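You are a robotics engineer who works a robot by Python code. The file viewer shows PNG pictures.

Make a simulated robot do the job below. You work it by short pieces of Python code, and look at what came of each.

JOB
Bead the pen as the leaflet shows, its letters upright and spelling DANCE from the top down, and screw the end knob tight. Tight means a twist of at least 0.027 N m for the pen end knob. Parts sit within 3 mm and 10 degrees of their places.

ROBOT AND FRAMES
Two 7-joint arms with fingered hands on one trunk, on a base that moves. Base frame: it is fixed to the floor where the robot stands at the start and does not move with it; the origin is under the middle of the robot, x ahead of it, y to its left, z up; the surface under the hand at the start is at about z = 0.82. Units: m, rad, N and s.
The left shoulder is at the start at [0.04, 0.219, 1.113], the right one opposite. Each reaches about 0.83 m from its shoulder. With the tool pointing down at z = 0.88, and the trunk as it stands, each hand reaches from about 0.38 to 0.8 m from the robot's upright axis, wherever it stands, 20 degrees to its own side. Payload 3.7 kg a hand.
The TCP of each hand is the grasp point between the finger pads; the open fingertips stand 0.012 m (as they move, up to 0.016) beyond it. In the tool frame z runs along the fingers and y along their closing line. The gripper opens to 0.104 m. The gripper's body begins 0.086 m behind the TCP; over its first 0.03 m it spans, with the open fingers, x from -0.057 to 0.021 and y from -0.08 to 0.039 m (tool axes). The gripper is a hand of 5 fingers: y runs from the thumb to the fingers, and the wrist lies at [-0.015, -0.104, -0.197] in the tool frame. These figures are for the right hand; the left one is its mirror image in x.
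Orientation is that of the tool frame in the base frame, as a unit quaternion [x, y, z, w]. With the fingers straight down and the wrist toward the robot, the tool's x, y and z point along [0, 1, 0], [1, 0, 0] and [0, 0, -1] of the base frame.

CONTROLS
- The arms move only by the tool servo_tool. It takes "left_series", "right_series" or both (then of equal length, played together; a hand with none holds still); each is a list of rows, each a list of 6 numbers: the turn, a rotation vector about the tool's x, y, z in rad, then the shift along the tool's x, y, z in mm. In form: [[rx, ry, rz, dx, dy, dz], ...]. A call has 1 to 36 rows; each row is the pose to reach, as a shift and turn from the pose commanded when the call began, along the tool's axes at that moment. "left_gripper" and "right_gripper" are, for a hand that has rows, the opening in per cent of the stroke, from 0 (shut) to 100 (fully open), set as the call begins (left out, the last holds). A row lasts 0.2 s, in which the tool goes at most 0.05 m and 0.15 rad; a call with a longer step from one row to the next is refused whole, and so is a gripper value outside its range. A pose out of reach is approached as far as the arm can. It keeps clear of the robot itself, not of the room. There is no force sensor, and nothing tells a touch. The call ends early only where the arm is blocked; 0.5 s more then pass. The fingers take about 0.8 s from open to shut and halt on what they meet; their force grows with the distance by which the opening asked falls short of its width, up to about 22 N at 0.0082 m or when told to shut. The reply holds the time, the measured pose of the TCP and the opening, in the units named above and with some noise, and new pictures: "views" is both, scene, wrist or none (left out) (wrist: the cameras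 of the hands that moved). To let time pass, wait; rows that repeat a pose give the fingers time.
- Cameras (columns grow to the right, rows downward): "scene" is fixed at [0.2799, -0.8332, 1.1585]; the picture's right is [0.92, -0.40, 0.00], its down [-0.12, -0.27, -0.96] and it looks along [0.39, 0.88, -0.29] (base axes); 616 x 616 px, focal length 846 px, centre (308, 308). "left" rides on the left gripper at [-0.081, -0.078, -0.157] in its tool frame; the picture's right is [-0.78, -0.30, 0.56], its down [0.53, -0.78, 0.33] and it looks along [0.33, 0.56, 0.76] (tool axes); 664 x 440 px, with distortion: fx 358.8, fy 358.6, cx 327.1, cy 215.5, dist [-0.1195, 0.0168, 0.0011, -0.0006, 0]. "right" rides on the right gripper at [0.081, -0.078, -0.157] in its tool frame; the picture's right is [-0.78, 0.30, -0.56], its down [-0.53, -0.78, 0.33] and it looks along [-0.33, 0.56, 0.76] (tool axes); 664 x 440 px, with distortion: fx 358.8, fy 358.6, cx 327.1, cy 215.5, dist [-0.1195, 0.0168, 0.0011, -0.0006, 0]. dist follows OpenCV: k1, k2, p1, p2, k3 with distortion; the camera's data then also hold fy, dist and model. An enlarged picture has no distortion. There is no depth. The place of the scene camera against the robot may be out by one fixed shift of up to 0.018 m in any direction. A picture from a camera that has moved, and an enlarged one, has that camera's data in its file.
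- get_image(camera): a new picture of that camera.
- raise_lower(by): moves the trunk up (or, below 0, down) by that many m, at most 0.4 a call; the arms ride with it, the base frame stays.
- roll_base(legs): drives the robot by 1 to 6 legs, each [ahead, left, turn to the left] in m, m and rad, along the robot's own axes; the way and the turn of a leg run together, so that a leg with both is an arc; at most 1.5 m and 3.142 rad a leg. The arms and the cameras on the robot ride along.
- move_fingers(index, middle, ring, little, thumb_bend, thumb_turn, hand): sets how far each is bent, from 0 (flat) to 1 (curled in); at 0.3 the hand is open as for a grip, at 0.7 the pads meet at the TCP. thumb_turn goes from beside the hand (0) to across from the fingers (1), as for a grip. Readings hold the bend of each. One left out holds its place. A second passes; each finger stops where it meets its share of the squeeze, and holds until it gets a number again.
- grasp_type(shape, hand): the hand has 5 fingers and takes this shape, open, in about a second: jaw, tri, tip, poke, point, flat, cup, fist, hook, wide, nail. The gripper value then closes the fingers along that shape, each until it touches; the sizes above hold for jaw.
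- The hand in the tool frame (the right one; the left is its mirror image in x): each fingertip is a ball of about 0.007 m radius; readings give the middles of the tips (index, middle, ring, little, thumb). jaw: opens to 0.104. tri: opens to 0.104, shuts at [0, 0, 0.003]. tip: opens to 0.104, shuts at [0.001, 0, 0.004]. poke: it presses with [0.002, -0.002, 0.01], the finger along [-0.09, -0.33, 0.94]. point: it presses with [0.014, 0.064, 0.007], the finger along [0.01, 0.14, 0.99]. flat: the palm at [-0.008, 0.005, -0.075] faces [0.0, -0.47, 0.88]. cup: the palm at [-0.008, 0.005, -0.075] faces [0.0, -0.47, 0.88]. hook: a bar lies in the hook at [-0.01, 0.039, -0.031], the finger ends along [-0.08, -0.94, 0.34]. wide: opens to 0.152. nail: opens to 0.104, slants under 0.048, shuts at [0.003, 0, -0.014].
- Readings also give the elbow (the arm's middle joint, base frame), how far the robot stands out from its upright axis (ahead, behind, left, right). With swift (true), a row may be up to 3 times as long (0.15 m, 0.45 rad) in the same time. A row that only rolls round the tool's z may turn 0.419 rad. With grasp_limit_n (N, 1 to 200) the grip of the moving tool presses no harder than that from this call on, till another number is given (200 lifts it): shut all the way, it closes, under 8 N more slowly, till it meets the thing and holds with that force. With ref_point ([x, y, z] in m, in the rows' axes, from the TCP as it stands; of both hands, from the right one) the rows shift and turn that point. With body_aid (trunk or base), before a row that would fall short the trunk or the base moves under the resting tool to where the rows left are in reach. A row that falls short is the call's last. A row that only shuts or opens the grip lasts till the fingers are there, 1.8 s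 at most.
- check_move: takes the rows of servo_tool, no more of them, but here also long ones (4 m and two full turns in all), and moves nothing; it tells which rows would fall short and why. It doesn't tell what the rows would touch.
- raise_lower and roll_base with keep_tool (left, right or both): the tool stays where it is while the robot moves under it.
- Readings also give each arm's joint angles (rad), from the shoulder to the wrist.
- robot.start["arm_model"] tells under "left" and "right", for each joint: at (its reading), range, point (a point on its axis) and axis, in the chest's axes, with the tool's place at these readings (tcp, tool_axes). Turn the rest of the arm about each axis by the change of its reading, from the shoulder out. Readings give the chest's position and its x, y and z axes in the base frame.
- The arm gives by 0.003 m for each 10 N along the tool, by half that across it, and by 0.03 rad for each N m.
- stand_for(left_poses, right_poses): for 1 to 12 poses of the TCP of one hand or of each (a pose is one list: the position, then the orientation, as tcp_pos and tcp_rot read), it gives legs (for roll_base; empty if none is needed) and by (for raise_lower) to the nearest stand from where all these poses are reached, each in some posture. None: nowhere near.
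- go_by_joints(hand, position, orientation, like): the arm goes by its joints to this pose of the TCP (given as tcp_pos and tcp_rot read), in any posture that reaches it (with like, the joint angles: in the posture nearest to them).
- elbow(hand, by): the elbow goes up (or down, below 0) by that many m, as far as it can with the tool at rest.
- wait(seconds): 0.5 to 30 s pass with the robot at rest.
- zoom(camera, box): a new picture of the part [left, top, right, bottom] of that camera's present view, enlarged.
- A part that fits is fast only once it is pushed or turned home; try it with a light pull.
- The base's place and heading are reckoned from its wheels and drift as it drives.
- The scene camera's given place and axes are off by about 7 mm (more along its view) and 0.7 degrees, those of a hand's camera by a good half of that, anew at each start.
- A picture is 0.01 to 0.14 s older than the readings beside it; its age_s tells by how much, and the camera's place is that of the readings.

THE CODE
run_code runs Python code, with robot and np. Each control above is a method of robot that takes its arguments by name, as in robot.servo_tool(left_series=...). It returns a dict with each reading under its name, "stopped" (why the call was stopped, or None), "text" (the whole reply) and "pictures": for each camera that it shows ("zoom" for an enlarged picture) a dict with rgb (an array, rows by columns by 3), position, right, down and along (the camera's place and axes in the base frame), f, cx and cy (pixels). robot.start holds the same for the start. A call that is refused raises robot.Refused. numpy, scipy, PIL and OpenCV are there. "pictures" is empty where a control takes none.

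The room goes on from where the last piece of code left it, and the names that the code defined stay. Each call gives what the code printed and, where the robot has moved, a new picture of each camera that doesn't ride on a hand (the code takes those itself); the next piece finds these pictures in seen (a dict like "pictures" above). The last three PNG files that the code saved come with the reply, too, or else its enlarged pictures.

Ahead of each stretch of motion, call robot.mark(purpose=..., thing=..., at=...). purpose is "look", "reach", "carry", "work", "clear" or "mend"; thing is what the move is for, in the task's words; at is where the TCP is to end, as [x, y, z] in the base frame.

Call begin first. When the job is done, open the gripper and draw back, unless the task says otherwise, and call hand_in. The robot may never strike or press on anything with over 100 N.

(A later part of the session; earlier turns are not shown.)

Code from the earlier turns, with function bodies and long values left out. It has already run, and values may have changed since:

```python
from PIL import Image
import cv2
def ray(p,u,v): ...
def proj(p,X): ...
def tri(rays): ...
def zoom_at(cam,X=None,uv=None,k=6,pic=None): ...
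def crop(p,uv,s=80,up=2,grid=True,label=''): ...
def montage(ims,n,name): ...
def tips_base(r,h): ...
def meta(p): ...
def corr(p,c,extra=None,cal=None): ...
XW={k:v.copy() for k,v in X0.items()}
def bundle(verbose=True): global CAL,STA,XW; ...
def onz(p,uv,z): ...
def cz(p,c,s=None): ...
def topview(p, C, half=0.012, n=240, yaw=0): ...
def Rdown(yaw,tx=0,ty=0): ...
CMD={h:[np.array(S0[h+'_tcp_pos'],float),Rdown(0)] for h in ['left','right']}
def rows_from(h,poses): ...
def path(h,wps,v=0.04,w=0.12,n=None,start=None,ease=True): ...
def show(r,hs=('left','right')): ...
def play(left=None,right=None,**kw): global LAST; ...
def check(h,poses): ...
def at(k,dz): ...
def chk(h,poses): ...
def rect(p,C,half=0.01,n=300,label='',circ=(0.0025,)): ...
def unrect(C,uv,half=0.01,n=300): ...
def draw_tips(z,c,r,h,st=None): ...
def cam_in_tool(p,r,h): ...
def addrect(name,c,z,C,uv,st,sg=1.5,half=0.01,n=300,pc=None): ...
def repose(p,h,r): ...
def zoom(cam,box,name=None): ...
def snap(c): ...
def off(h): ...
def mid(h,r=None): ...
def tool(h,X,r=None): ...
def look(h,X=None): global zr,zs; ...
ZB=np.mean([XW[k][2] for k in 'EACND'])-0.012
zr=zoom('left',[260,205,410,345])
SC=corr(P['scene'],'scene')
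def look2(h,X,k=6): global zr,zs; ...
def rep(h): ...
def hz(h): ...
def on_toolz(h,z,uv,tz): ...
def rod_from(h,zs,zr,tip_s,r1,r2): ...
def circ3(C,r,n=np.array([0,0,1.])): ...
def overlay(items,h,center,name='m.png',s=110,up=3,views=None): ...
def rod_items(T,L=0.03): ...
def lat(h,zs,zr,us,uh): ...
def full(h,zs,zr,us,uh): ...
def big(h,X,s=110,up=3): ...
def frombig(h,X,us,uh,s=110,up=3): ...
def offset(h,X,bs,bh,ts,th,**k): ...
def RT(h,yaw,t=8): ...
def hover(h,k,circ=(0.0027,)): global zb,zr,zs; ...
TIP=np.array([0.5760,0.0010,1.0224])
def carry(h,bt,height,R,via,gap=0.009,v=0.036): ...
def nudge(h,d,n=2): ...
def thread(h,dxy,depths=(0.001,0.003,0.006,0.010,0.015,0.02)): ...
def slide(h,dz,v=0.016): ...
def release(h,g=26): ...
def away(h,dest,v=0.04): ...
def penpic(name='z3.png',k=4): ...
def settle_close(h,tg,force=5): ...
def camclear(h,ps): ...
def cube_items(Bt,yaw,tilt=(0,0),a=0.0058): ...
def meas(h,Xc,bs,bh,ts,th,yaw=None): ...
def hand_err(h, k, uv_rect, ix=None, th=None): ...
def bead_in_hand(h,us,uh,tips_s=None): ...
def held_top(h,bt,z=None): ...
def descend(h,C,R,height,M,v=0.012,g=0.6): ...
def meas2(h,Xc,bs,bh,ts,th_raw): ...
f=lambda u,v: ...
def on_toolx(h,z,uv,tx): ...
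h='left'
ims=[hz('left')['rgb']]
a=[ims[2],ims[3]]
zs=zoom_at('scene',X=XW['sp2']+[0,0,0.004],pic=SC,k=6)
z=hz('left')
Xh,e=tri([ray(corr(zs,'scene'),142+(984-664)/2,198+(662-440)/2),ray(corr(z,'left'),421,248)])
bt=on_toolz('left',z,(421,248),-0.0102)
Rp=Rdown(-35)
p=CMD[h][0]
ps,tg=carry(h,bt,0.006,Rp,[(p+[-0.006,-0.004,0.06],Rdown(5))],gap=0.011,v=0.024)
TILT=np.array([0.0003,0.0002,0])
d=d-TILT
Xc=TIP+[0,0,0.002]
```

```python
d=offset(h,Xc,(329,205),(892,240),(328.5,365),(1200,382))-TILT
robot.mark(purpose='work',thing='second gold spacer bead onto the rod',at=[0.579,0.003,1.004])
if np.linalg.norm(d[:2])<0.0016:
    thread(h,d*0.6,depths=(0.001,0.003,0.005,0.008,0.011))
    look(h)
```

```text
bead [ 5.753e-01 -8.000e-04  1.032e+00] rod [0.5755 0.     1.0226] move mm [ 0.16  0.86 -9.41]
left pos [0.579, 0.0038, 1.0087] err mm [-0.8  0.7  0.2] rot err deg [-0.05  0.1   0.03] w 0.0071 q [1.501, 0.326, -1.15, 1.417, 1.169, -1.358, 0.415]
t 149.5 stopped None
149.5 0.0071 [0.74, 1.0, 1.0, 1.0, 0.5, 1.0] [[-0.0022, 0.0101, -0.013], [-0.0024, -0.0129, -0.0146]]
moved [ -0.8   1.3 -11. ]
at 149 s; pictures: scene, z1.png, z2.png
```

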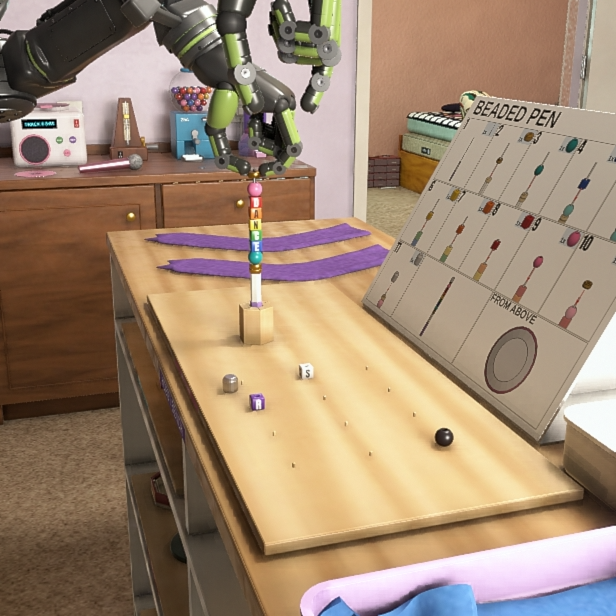

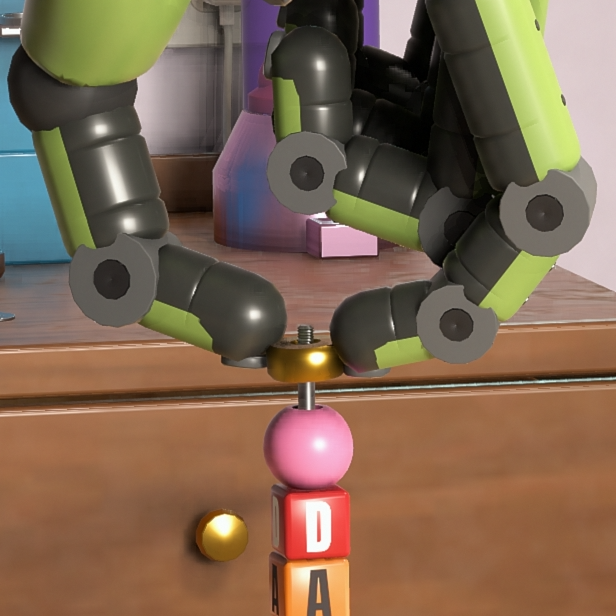

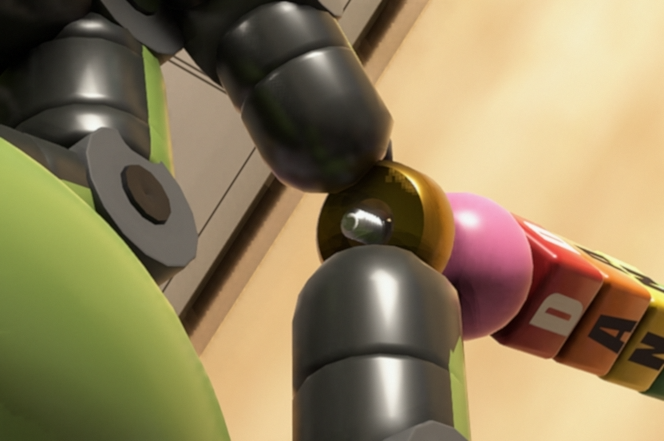

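```python
p,R=CMD[h]
r=play(left=[(p+[0.0003,0,-0.0038],R)])
robot.mark(purpose='clear',thing='second gold spacer bead',at=list(CMD[h][0]))
release(h,26)
zs=zoom_at('scene',X=TIP,pic=SC,k=6); Image.fromarray(zs['rgb']).save('z1.png')
Image.fromarray(crop(zs,(307,360),s=60,up=6)).save('z2.png')
K=TIP+[0,0,0.004]
def rng(h,start,step,n=20,tx=0,ty=0):
    pre=[(CMD[h][0]+[0,0,0.03],CMD[h][1])]
    r=robot.check_move(**{h+'_series':rows_from(h,pre+[(K,Rdown(start+step*i,tx,ty)) for i in range(n)])})
    t=r['text'].split('\n')[0]
    import re
    m=re.search(r'row (\d+)[^(]*\(row \d+: ([^;]*)',t)
    print(h,'tx',tx,'ty',ty,'first short at',(start+step*(int(m.group(1))-2),m.group(2)[:40]) if m else None)
for tx in [0,8,-8]:
    rng('left',-30,10,tx=tx); rng('left',-30,-10,tx=tx)
```

```text
left pos [0.58, 0.0021, 1.0051] err mm [-0.1 -1.   0.4] rot err deg [0.   0.   0.03] w 0.0078 q [1.494, 0.326, -1.152, 1.415, 1.166, -1.351, 0.414]
t 150.1 stopped None
left pos [0.5799, 0.0019, 1.0051] err mm [-0.2 -1.2  0.4] rot err deg [0.   0.   0.03] w 0.0281 q [1.494, 0.326, -1.152, 1.415, 1.166, -1.351, 0.414]
t 151.5 stopped None
151.5 0.0281 [0.71, 0.93, 0.96, 0.98, 0.5, 1.0] [[-0.0025, 0.0207, -0.0146], [-0.0023, -0.0221, -0.0148]]
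left tx 0 ty 0 first short at (90, 'joint 2, 6 at its end (1 is at the shoul')
left tx 0 ty 0 first short at (-120, 'the arm is stretched')
left tx 8 ty 0 first short at (100, "the arm would meet the robot's body")
left tx 8 ty 0 first short at (-120, 'the arm is stretched')
left tx -8 ty 0 first short at (90, 'joint 2, 6 at its end (1 is at the shoul')
left tx -8 ty 0 first short at (-120, 'the arm is stretched')
at 151 s; pictures: scene, z1.png, z2.png
```

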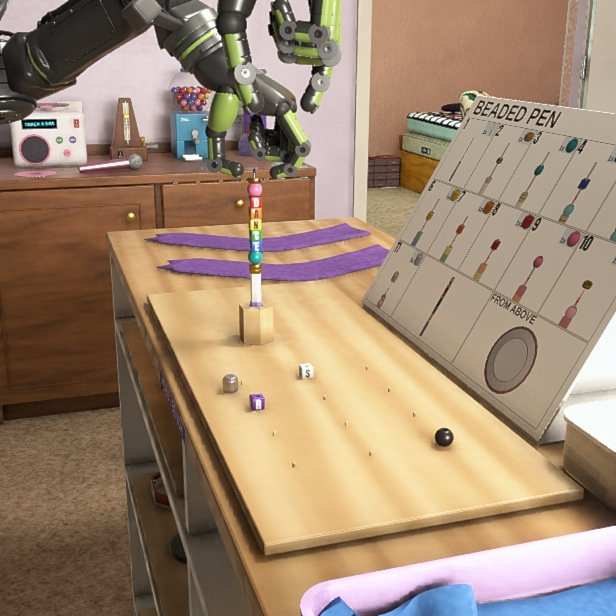

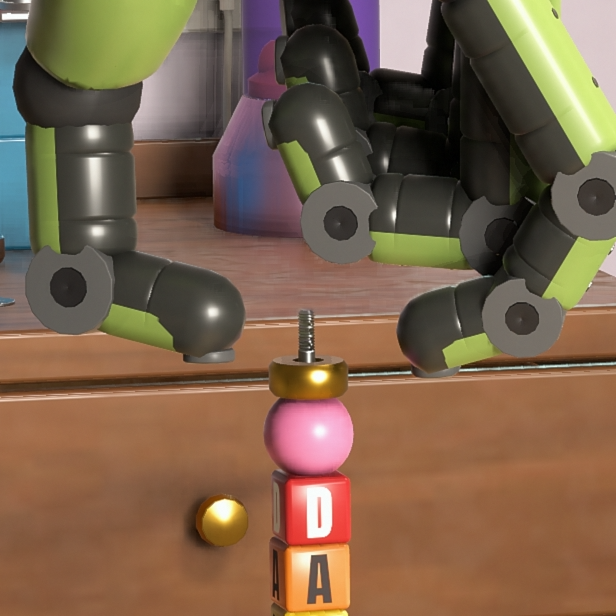

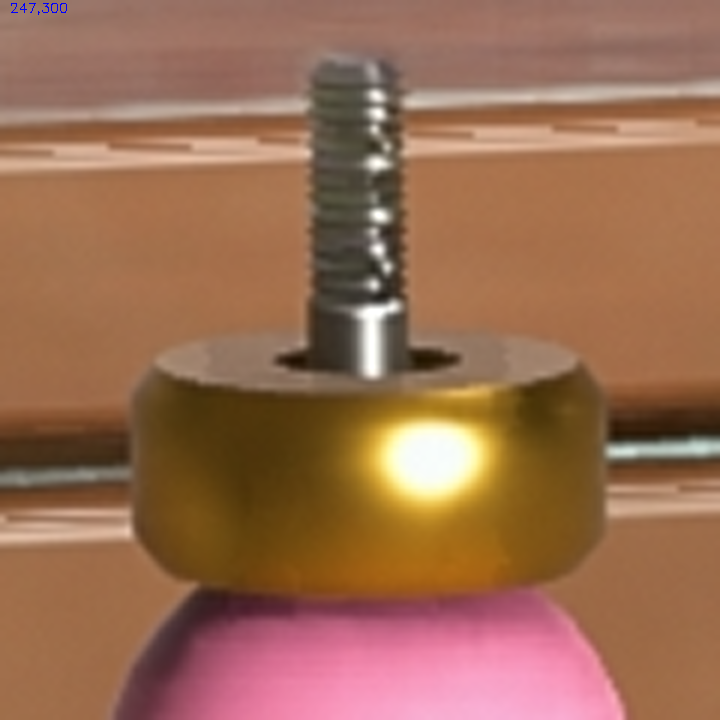

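```python
robot.mark(purpose='reach',thing='pen end knob',at=[0.503,-0.124,0.878])
h='left'
Rg=Rdown(-40); ML=np.array([-0.0006,-0.0003,0.0038])
tg=np.r_[XW['knob'][:2],ZB+0.042]-Rg.apply(ML)
pl=path(h,[(np.array([0.573,-0.008,1.035]),Rdown(-35)),(np.array([0.528,-0.087,1.01]),Rdown(-38)),(tg,Rg)],v=0.032)
PARK_R=(np.array([0.55,-0.37,1.13]),Rdown(-10))
pr=path('right',[PARK_R],v=0.03)
print(np.array([p for p,_ in pl]).round(3))
chk(h,pl); chk('right',pr)
chk(h,pl+[(tg-[0,0,0.033],Rg)])
```

```text
[[ 5.790e-01  1.000e-03  1.019e+00]
 [ 5.750e-01 -4.000e-03  1.033e+00]
 [ 5.680e-01 -1.600e-02  1.034e+00]
 [ 5.530e-01 -4.400e-02  1.028e+00]
 [ 5.350e-01 -7.600e-02  1.017e+00]
 [ 5.240e-01 -9.300e-02  1.003e+00]
 [ 5.160e-01 -1.050e-01  9.810e-01]
 [ 5.100e-01 -1.140e-01  9.540e-01]
 [ 5.060e-01 -1.200e-01  9.250e-01]
 [ 5.040e-01 -1.230e-01  8.990e-01]
 [ 5.040e-01 -1.230e-01  8.780e-01]]
left every row is in reach
right every row is in reach
left every row is in reach
at 151 s; pictures: scene
```

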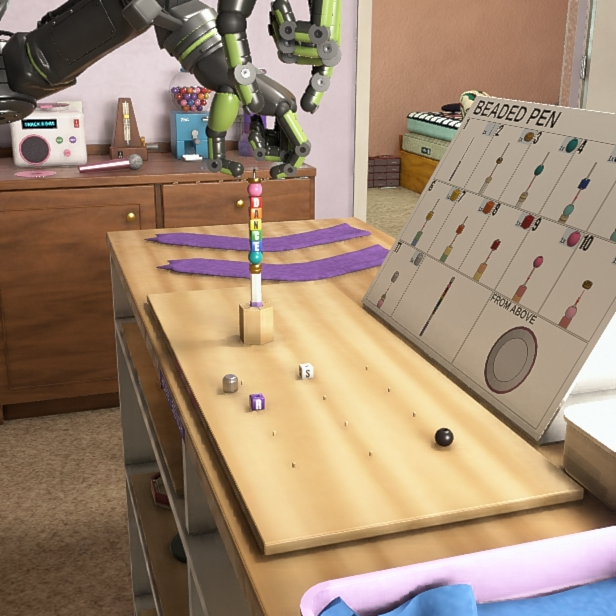

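```python
LAST=robot.grasp_type(shape='tip',hand='left')
r=play(left=pl,right=pr,left_gripper=27); rep(h)
hover(h,'knob',circ=(0.005,))
```

```text
left pos [0.5028, -0.1221, 0.8799] err mm [-0.9  1.4  2.1] rot err deg [ 0.1   0.05 -0.2 ] w 0.0273 q [1.309, 0.12, -1.358, 1.517, 0.901, -1.213, 0.688]
right pos [0.5472, -0.3691, 1.1316] err mm [-2.8  0.9  1.6] rot err deg [0.01 0.16 0.02] w 0.0244 q [1.868, 0.998, -1.274, 1.485, -1.848, 1.609, -2.545]
t 155.8 stopped None
155.8 0.0273 [0.59, 0.93, 0.95, 0.96, 0.6, 1.0] [[0.0006, 0.0214, 0.0041], [0.0004, -0.0223, 0.0037]]
left 0 [412.9 246.7] 37.5
left 4 [195.5 220.4] 36.9
left 0 [338.  127.5] 38.2
left 4 [415.5 350.9] 43.4
at 156 s; pictures: scene, z1.png, z2.png, m.png
```

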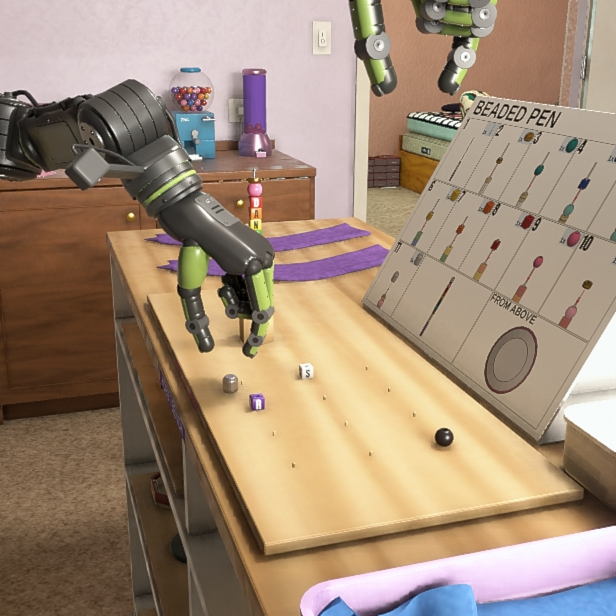

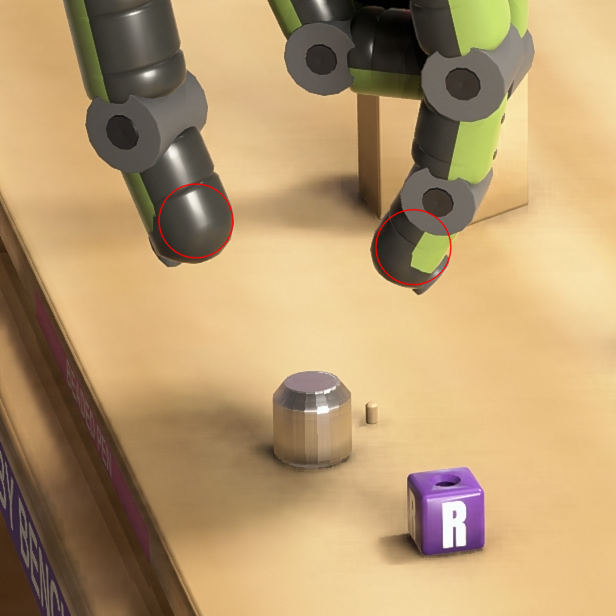

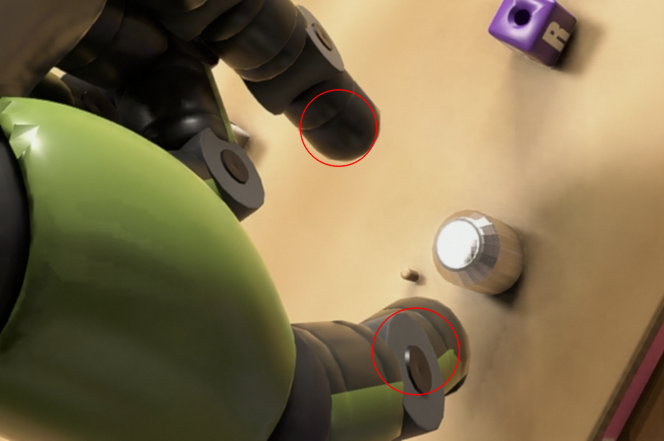

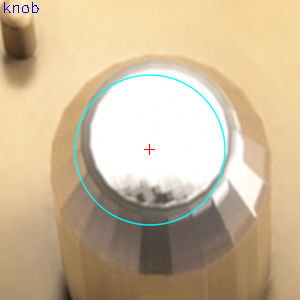

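```python
e=hand_err(h,'knob',(159,136),(409,248),(193,222))
tg=descend(h,XW['knob']-e,Rg,0.0088-e[2],ML)
look2(h,XW['knob']-[0,0,0.004])
```

```text
hand err mm [-0.5  0.6 -0.5] [ 0.1  0.1  0.   0.1 -0.3  0.  -0.3  0.3 -0.2]
left pos [0.5044, -0.1244, 0.8448] err mm [-0.4  0.6  1.6] rot err deg [ 0.06  0.15 -0.2 ] w 0.0281 q [1.25, 0.112, -1.389, 1.482, 0.845, -1.157, 0.684]
t 157.0 stopped None
miss mm [ 0.1 -0.3 -0.3] in tool [-0.1  0.3  0.3] tips z over board [8.7 9.8]
at 157 s; pictures: scene, z1.png, z2.png
```

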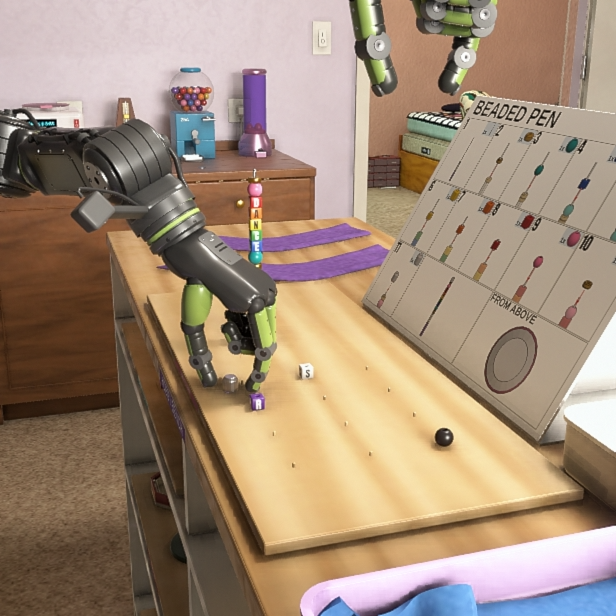

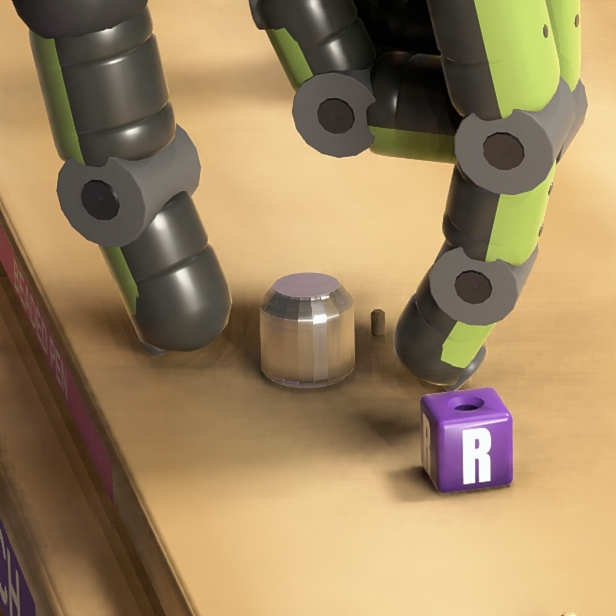

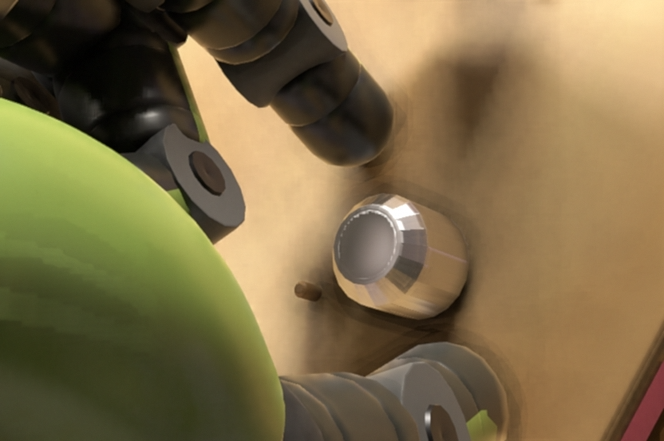

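```python
bead_in_hand(h,(307,286),(366,245))
r=play(left=[tuple(CMD[h])]*2,left_gripper=0,grasp_limit_n=5); rep(h)
look2(h,XW['knob']-[0,0,0.004])
```

```text
skew [0.0004 0.0004] mouth in tool [-0.8 -0.9 -2.4]
left pos [0.5046, -0.1242, 0.8448] err mm [-0.2  0.8  1.6] rot err deg [ 0.1   0.05 -0.2 ] w 0.007 q [1.25, 0.112, -1.389, 1.482, 0.845, -1.157, 0.684]
t 157.9 stopped None
157.9 0.007 [0.64, 0.93, 0.95, 0.96, 0.67, 1.0] [[0.0, 0.0128, 0.0044], [0.0003, -0.0129, 0.0037]]
at 158 s; pictures: scene, z1.png, z2.png
```

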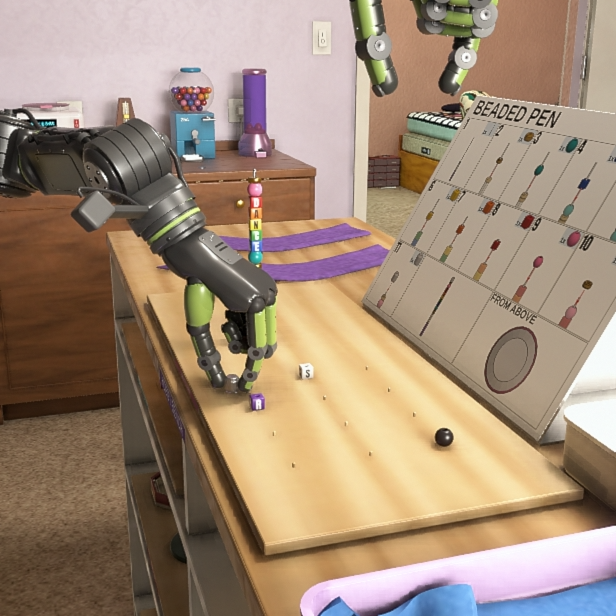

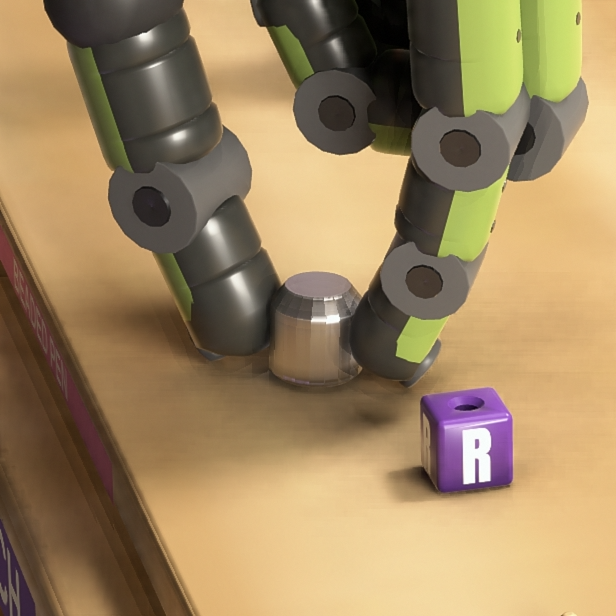

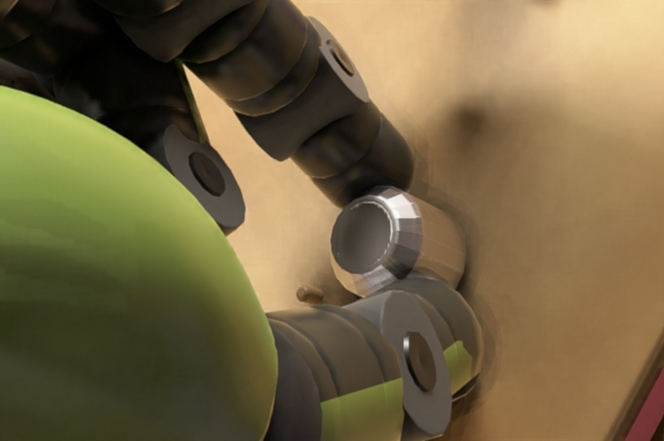

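```python
bt=bead_in_hand(h,(318,285),(361,238))
robot.mark(purpose='carry',thing='pen end knob',at=[0.576,0.001,1.044])
Rp=Rdown(-22); p=CMD[h][0]
tg=TIP+[0,0,0.015+0.009]-Rp.apply(bt); c=tg-[0,0,0.0008]
ps=path(h,[(p+[0.001,0.002,0.06],Rg),(np.array([0.522,-0.092,1.025]),Rdown(-34)),(np.array([0.553,-0.038,1.054]),Rdown(-26)),(c,Rp)],v=0.03)
chk(h,ps); print(np.array([p for p,_ in ps]).round(3))
r=play(left=ps); rep(h)
look(h); Xc=TIP+[0,0,0.009]; big(h,Xc)
```

```text
skew [0.0003 0.0003] mouth in tool [-0.3  0.5 -2.3]
left every row is in reach
[[ 5.050e-01 -1.250e-01  8.590e-01]
 [ 5.050e-01 -1.240e-01  8.790e-01]
 [ 5.060e-01 -1.230e-01  9.030e-01]
 [ 5.070e-01 -1.200e-01  9.320e-01]
 [ 5.100e-01 -1.140e-01  9.660e-01]
 [ 5.150e-01 -1.050e-01  9.980e-01]
 [ 5.210e-01 -9.300e-02  1.023e+00]
 [ 5.320e-01 -7.500e-02  1.041e+00]
 [ 5.460e-01 -4.900e-02  1.052e+00]
 [ 5.580e-01 -2.900e-02  1.053e+00]
 [ 5.680e-01 -1.200e-02  1.049e+00]
 [ 5.760e-01  1.000e-03  1.043e+00]]
left pos [0.5726, 0.0027, 1.0435] err mm [-3.   1.2  0.2] rot err deg [ 0.13  0.22 -0.33] w 0.0081 q [1.58, 0.288, -1.148, 1.435, 1.096, -1.496, 0.672]
t 161.4 stopped None
161.4 0.0081 [0.65, 1.0, 1.0, 1.0, 0.67, 1.0] [[-0.0007, 0.0116, 0.0044], [0.0002, -0.0123, 0.0025]]
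at 161 s; pictures: scene, z1.png, z2.png, m.png
```

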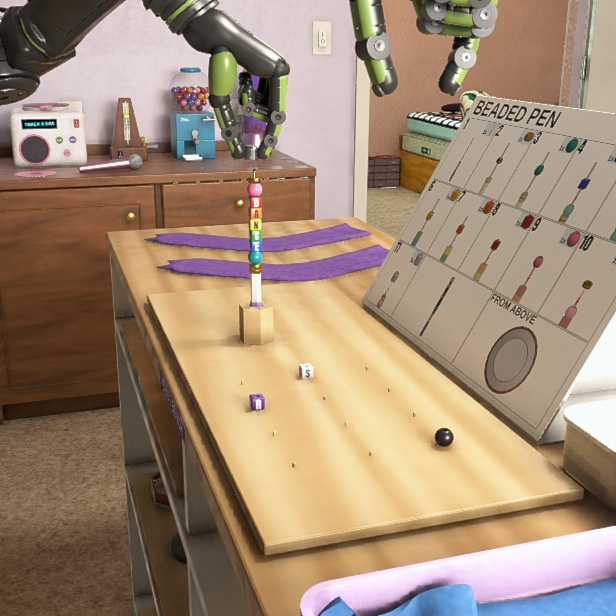

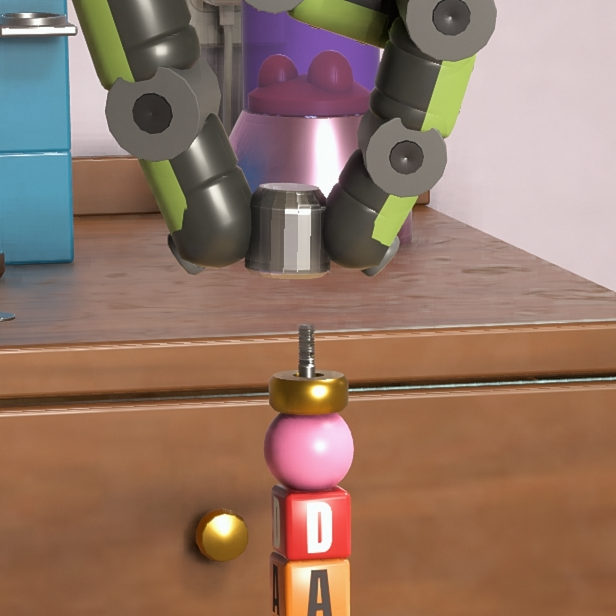

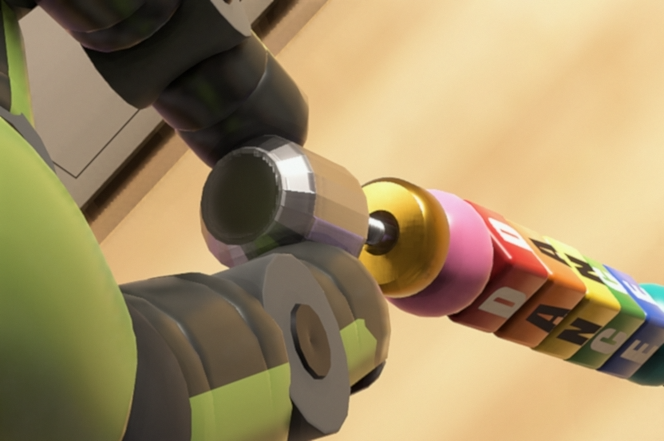

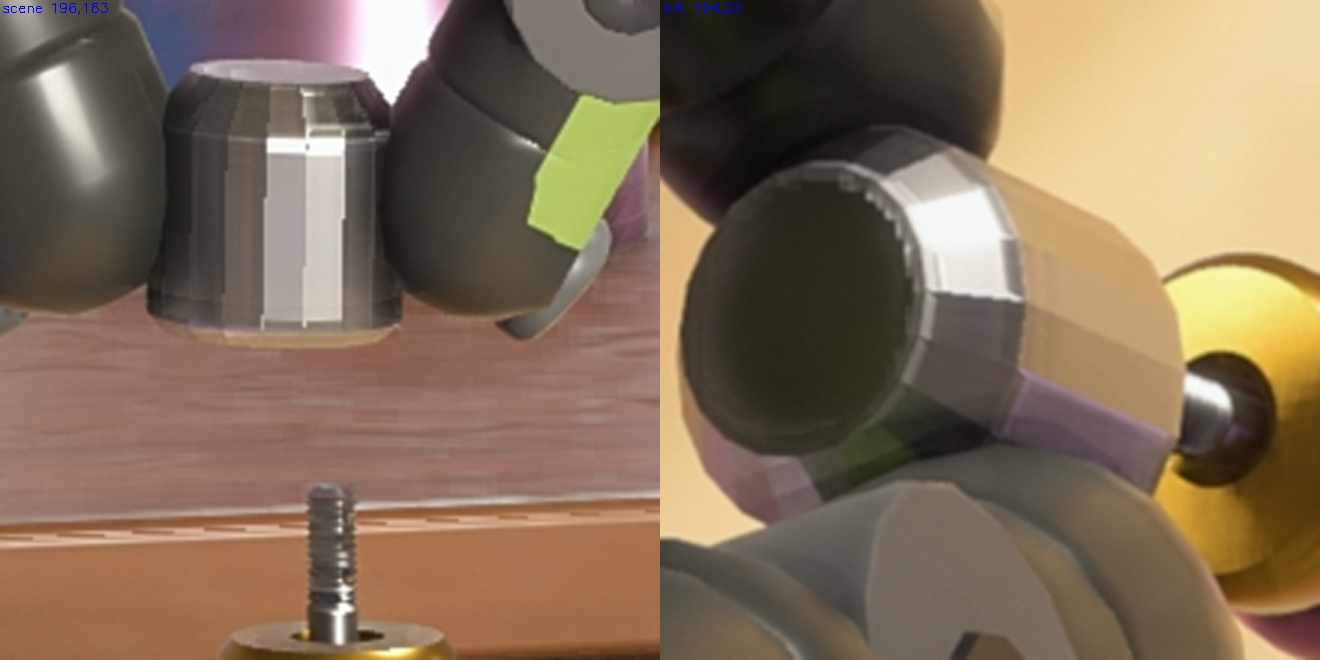

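```python
d=offset(h,Xc,(280,71),(803,308),(331.5,485),(1210,414))
Bf,e=full(h,zs,zr,*frombig(h,Xc,(280,71),(803,308))); print(tool(h,Bf),e)
KT=-0.00047*np.array([0.94,-0.35,0])
d=d-KT
nudge(h,[d[0]*0.75,d[1]*0.75,d[2]+0.015+0.003])
look(h); Xc=TIP+[0,0,0.005]; big(h,Xc)
```

```text
bead [0.5732 0.0015 1.0465] rod [5.7590e-01 1.0000e-03 1.0225e+00] move mm [  2.68  -0.49 -24.01]
[-0.00085444  0.00103641 -0.00300521] [np.float64(4.670494666721881e-05), np.float64(4.670494666711777e-05)]
left pos [0.5769, 0.0007, 1.0382] err mm [-1.1 -0.3  0.9] rot err deg [ 0.16  0.38 -0.33] w 0.0081 q [1.571, 0.283, -1.154, 1.421, 1.087, -1.485, 0.665]
t 162.1 stopped None
moved [ 4.3 -2.  -5.3] asked [ 2.3 -0.5 -6. ]
at 162 s; pictures: scene, z1.png, z2.png, m.png
```

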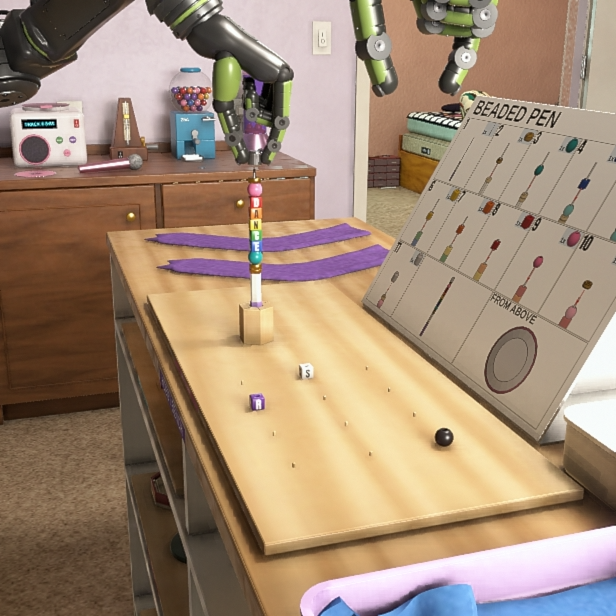

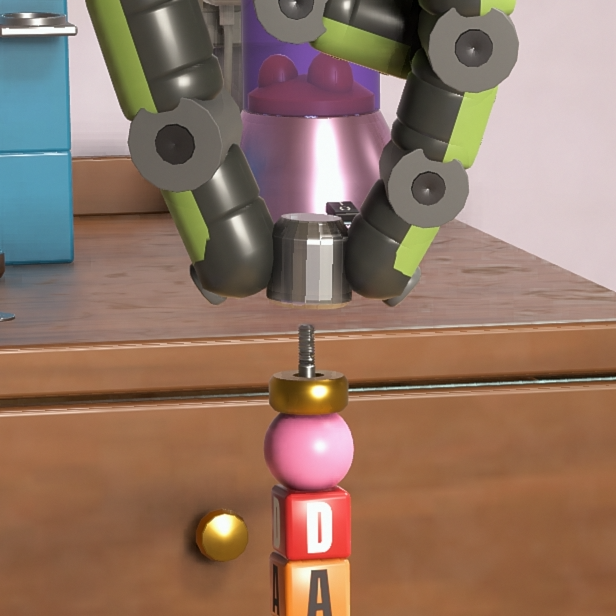

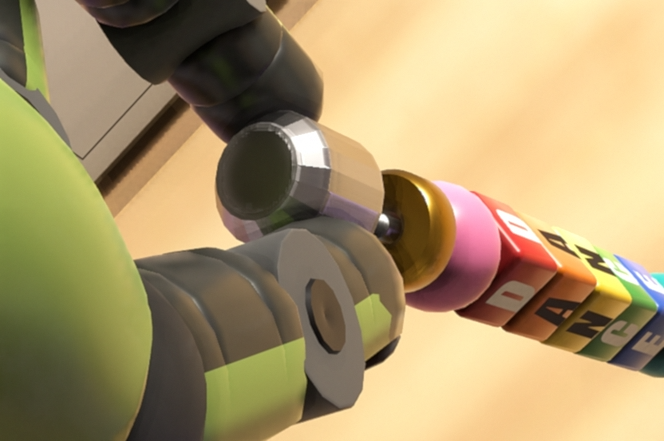

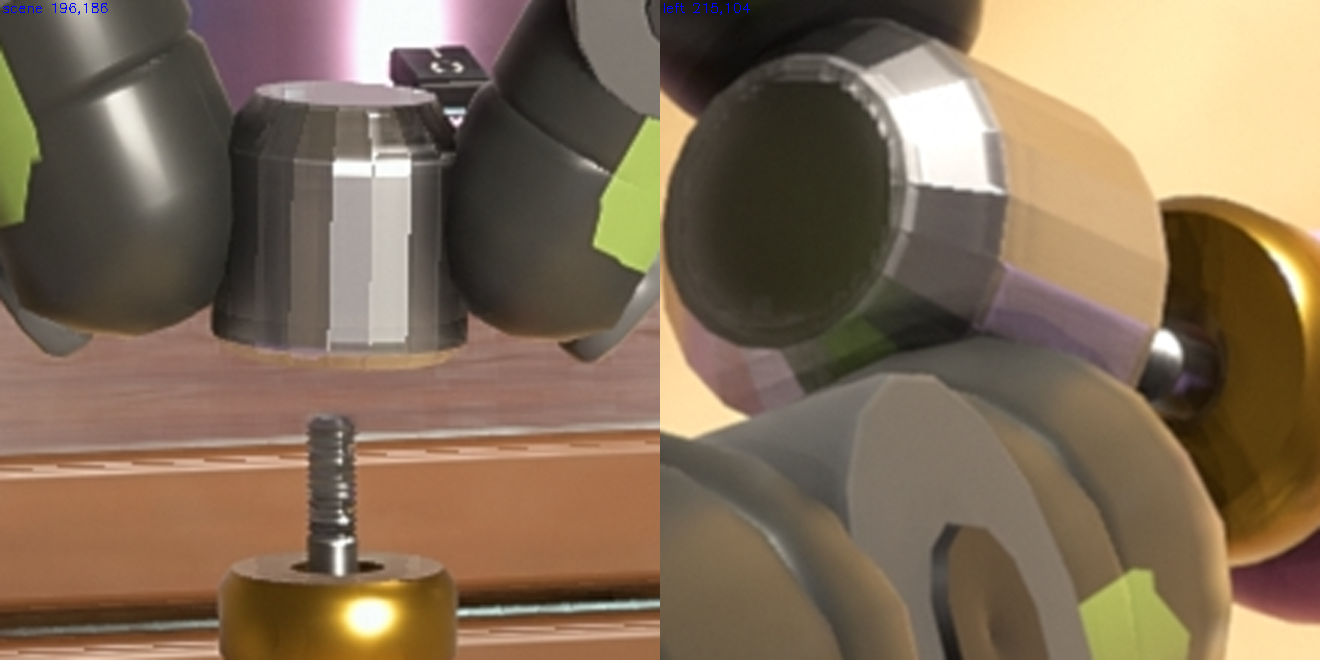

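```python
d=offset(h,Xc,(346,94),(786,201),(331,416),(1170,369))-KT
print(d*1000)
robot.mark(purpose='work',thing='pen end knob onto the rod',at=[0.5762,0.0008,1.031])
if np.linalg.norm(d[:2])<0.0016:
    thread(h,d*0.5,depths=(0.001,0.0025,0.004,0.0055,0.007))
    look(h); Xc=TIP+[0,0,0.001]; big(h,Xc)
```

```text
bead [ 0.5762 -0.0011  1.0414] rod [ 5.7540e-01 -2.0000e-04  1.0227e+00] move mm [ -0.86   0.86 -18.7 ]
[ -0.41388192   0.69252929 -18.6981132 ]
left pos [0.5763, 0.0008, 1.0316] err mm [-1.5 -0.5  1.3] rot err deg [ 0.13  0.22 -0.33] w 0.0081 q [1.557, 0.286, -1.159, 1.431, 1.077, -1.475, 0.67]
t 163.4 stopped None
163.4 0.0081 [0.65, 1.0, 1.0, 1.0, 0.67, 1.0] [[-0.0007, 0.0116, 0.0044], [0.0002, -0.0123, 0.0025]]
moved [-0.6  0.1 -6.6]
at 164 s; pictures: scene, z1.png, z2.png, m.png
```

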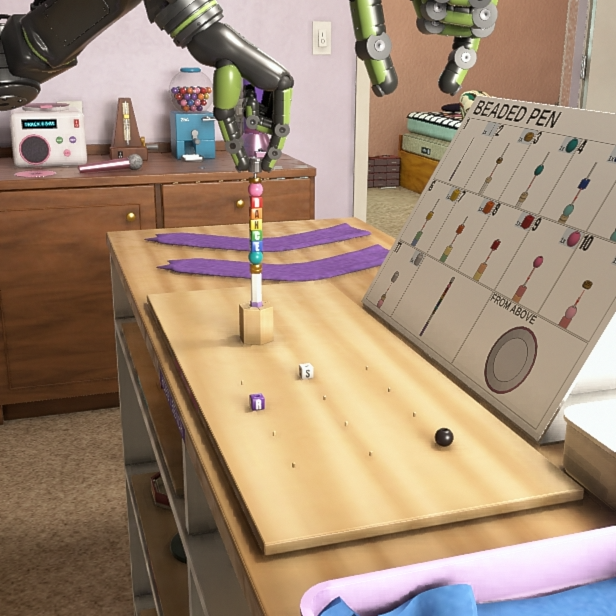

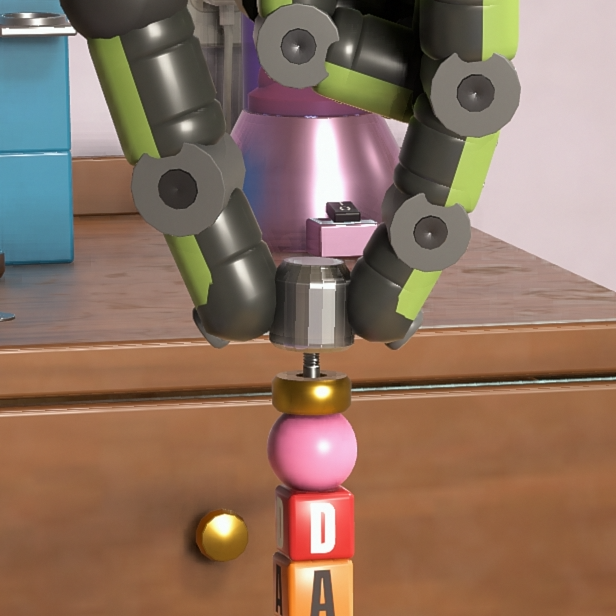

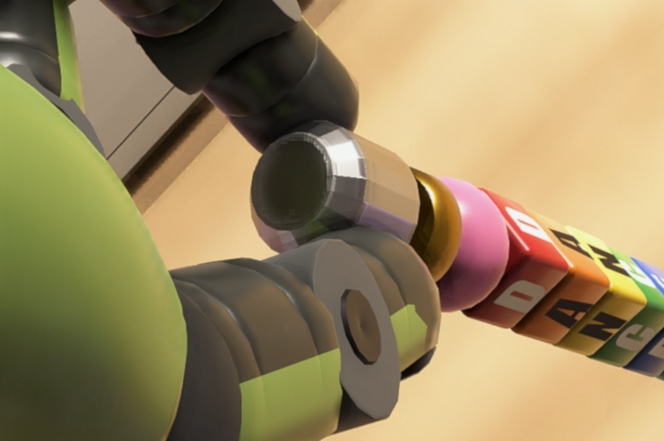

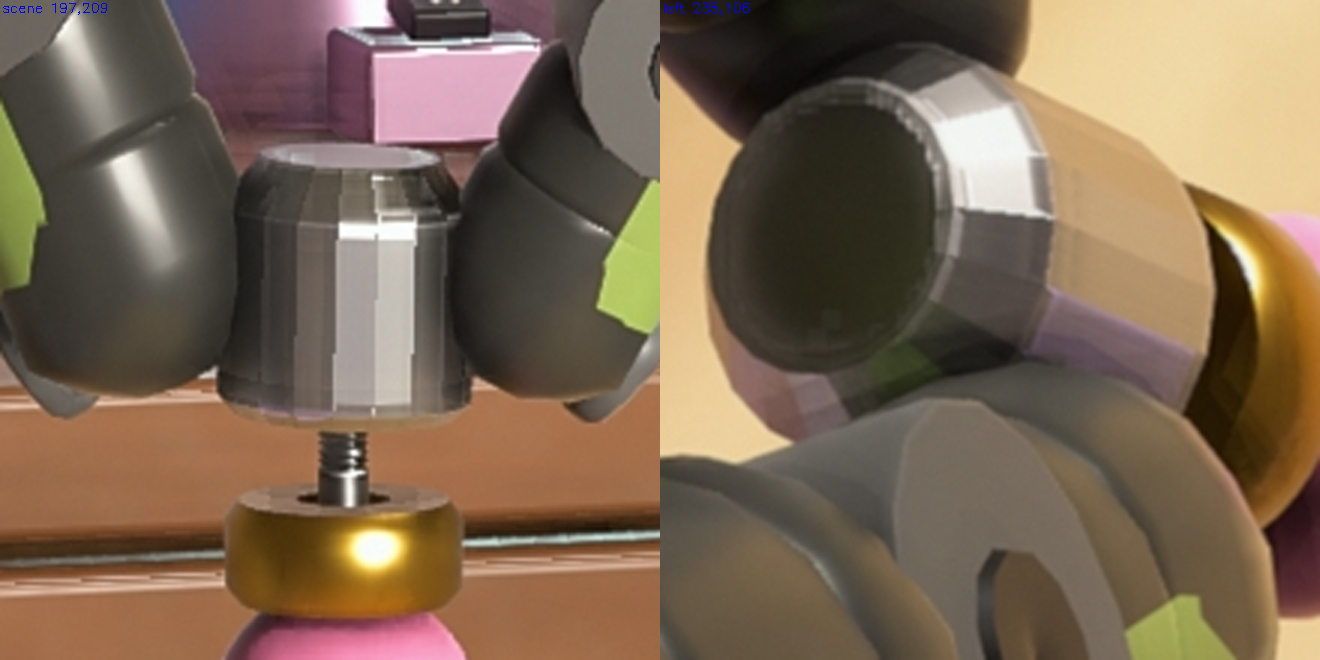

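```python
thread(h,np.array([-0.0004,0.0003]),depths=(0.001,0.002,0.003))
look(h); big(h,Xc)
```

```text
left pos [0.5763, 0.0023, 1.028] err mm [-1.1  0.7  0.7] rot err deg [ 0.03  0.16 -0.33] w 0.0081 q [1.553, 0.291, -1.159, 1.44, 1.075, -1.473, 0.674]
t 164.2 stopped None
164.2 0.0081 [0.65, 1.0, 1.0, 1.0, 0.67, 1.0] [[-0.0007, 0.0116, 0.0044], [0.0002, -0.0123, 0.0025]]
moved [ 0.   1.5 -3.6]
at 164 s; pictures: scene, z1.png, z2.png, m.png
```

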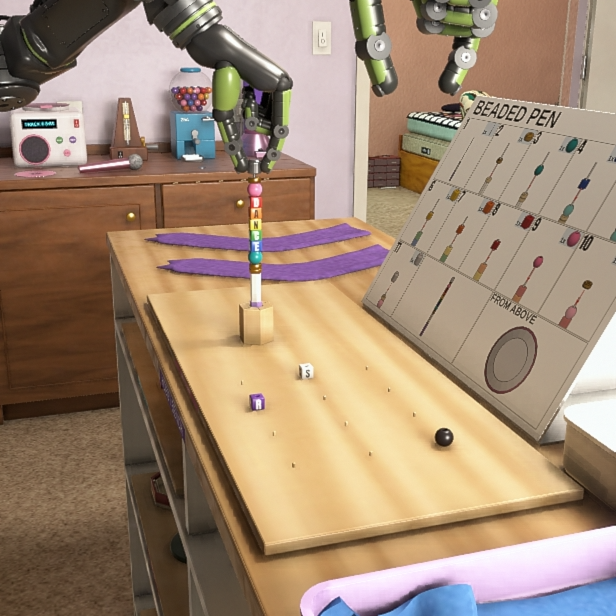

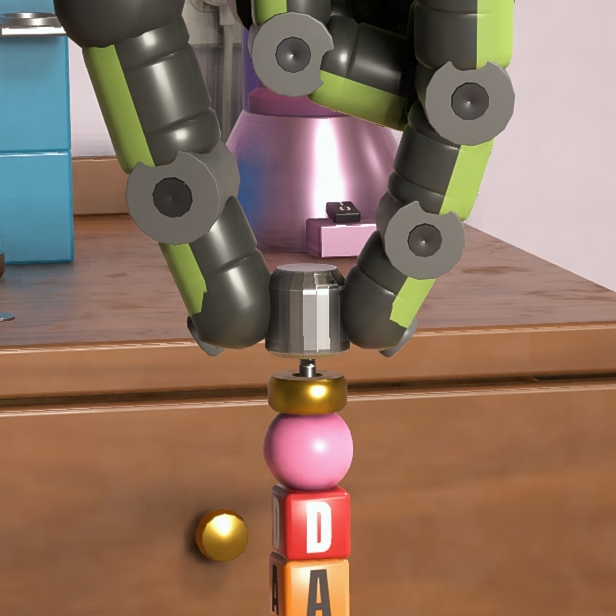

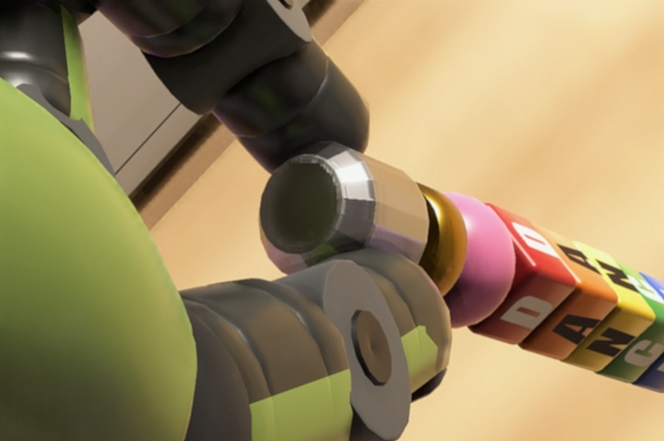

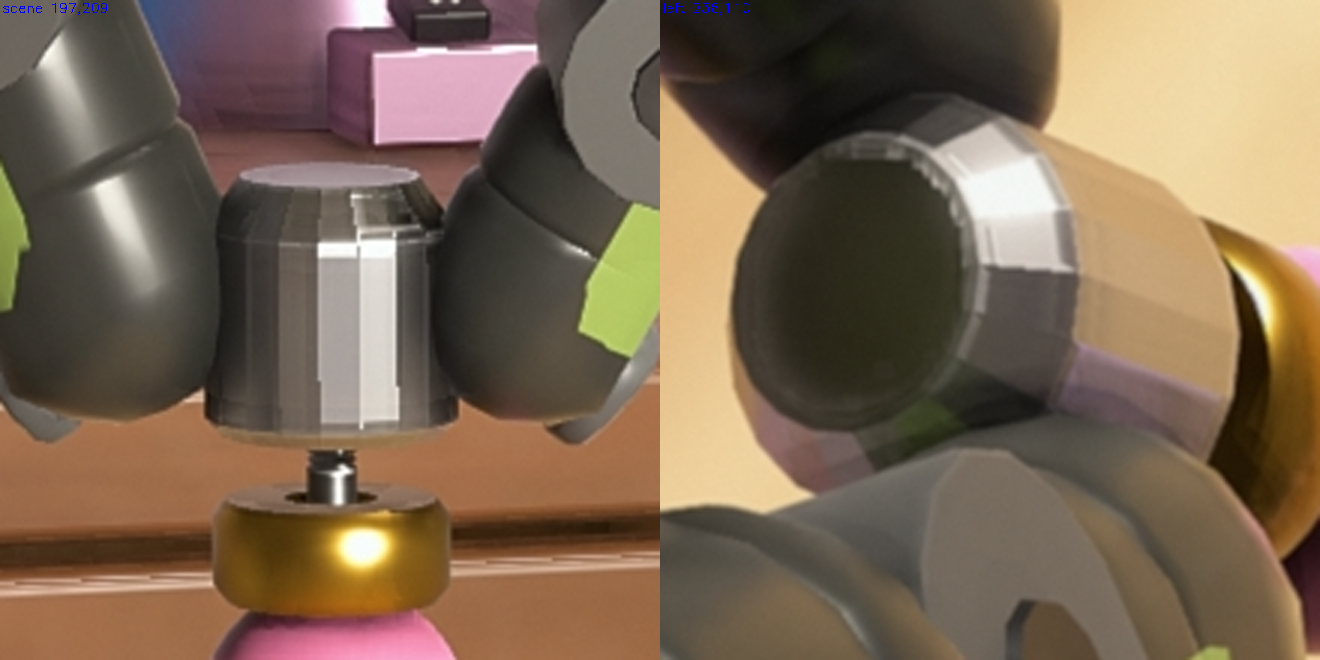

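```python
robot.mark(purpose='work',thing='pen end knob: screw on',at=list(CMD[h][0].round(4)))
KP=[]
def kpic(label=''):
    z=zoom('scene',[203,126,306,229])
    im=crop(z,(307,330),s=90,up=3,label=label).copy()
    for y in range(0,540,51): cv2.line(im,(0,y),(14,y),(255,255,0),1)
    KP.append(im); return z
def yaw_of(R):
    y=R.apply([0,1,0]); return np.degrees(np.arctan2(y[1],y[0]))
KC=np.array([-0.0004,0.0003,0])
def turn_poses(y0,y1,dz,step=8.2,axis=None,z0=None):
    p,R=CMD['left']
    ax=(p+R.apply(KC)) if axis is None else np.r_[axis[:2],p[2] if z0 is None else z0]
    n=int(np.ceil(abs(y1-y0)/step)); out=[]
    for i in range(1,n+1):
        Rr=Rdown(y0+(y1-y0)*i/n); out.append((ax-Rr.apply(KC)+[0,0,dz*i/n],Rr))
    return out
kpic('start')
AX=CMD[h][0]+CMD[h][1].apply(KC); print(AX)
r=play(left=turn_poses(-22,-105,-0.0002)); rep(h)
kpic('-105'); montage(KP[-2:],2,'m.png')
zr=hz(h); Image.fromarray(zr['rgb']).save('z2.png')
```

```text
[0.57750757 0.00115391 1.02725917]
left pos [0.5766, 0.0011, 1.0286] err mm [-1.4 -0.2  1.5] rot err deg [-0.47 -0.05 -0.17] w 0.0078 q [1.609, 0.016, -0.958, 0.546, 1.696, -1.724, -1.223]
t 166.8 stopped None
166.8 0.0078 [0.65, 1.0, 1.0, 1.0, 0.67, 1.0] [[-0.0007, 0.0116, 0.0044], [0.0002, -0.0123, 0.0025]]
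at 167 s; pictures: scene, m.png, z2.png
```

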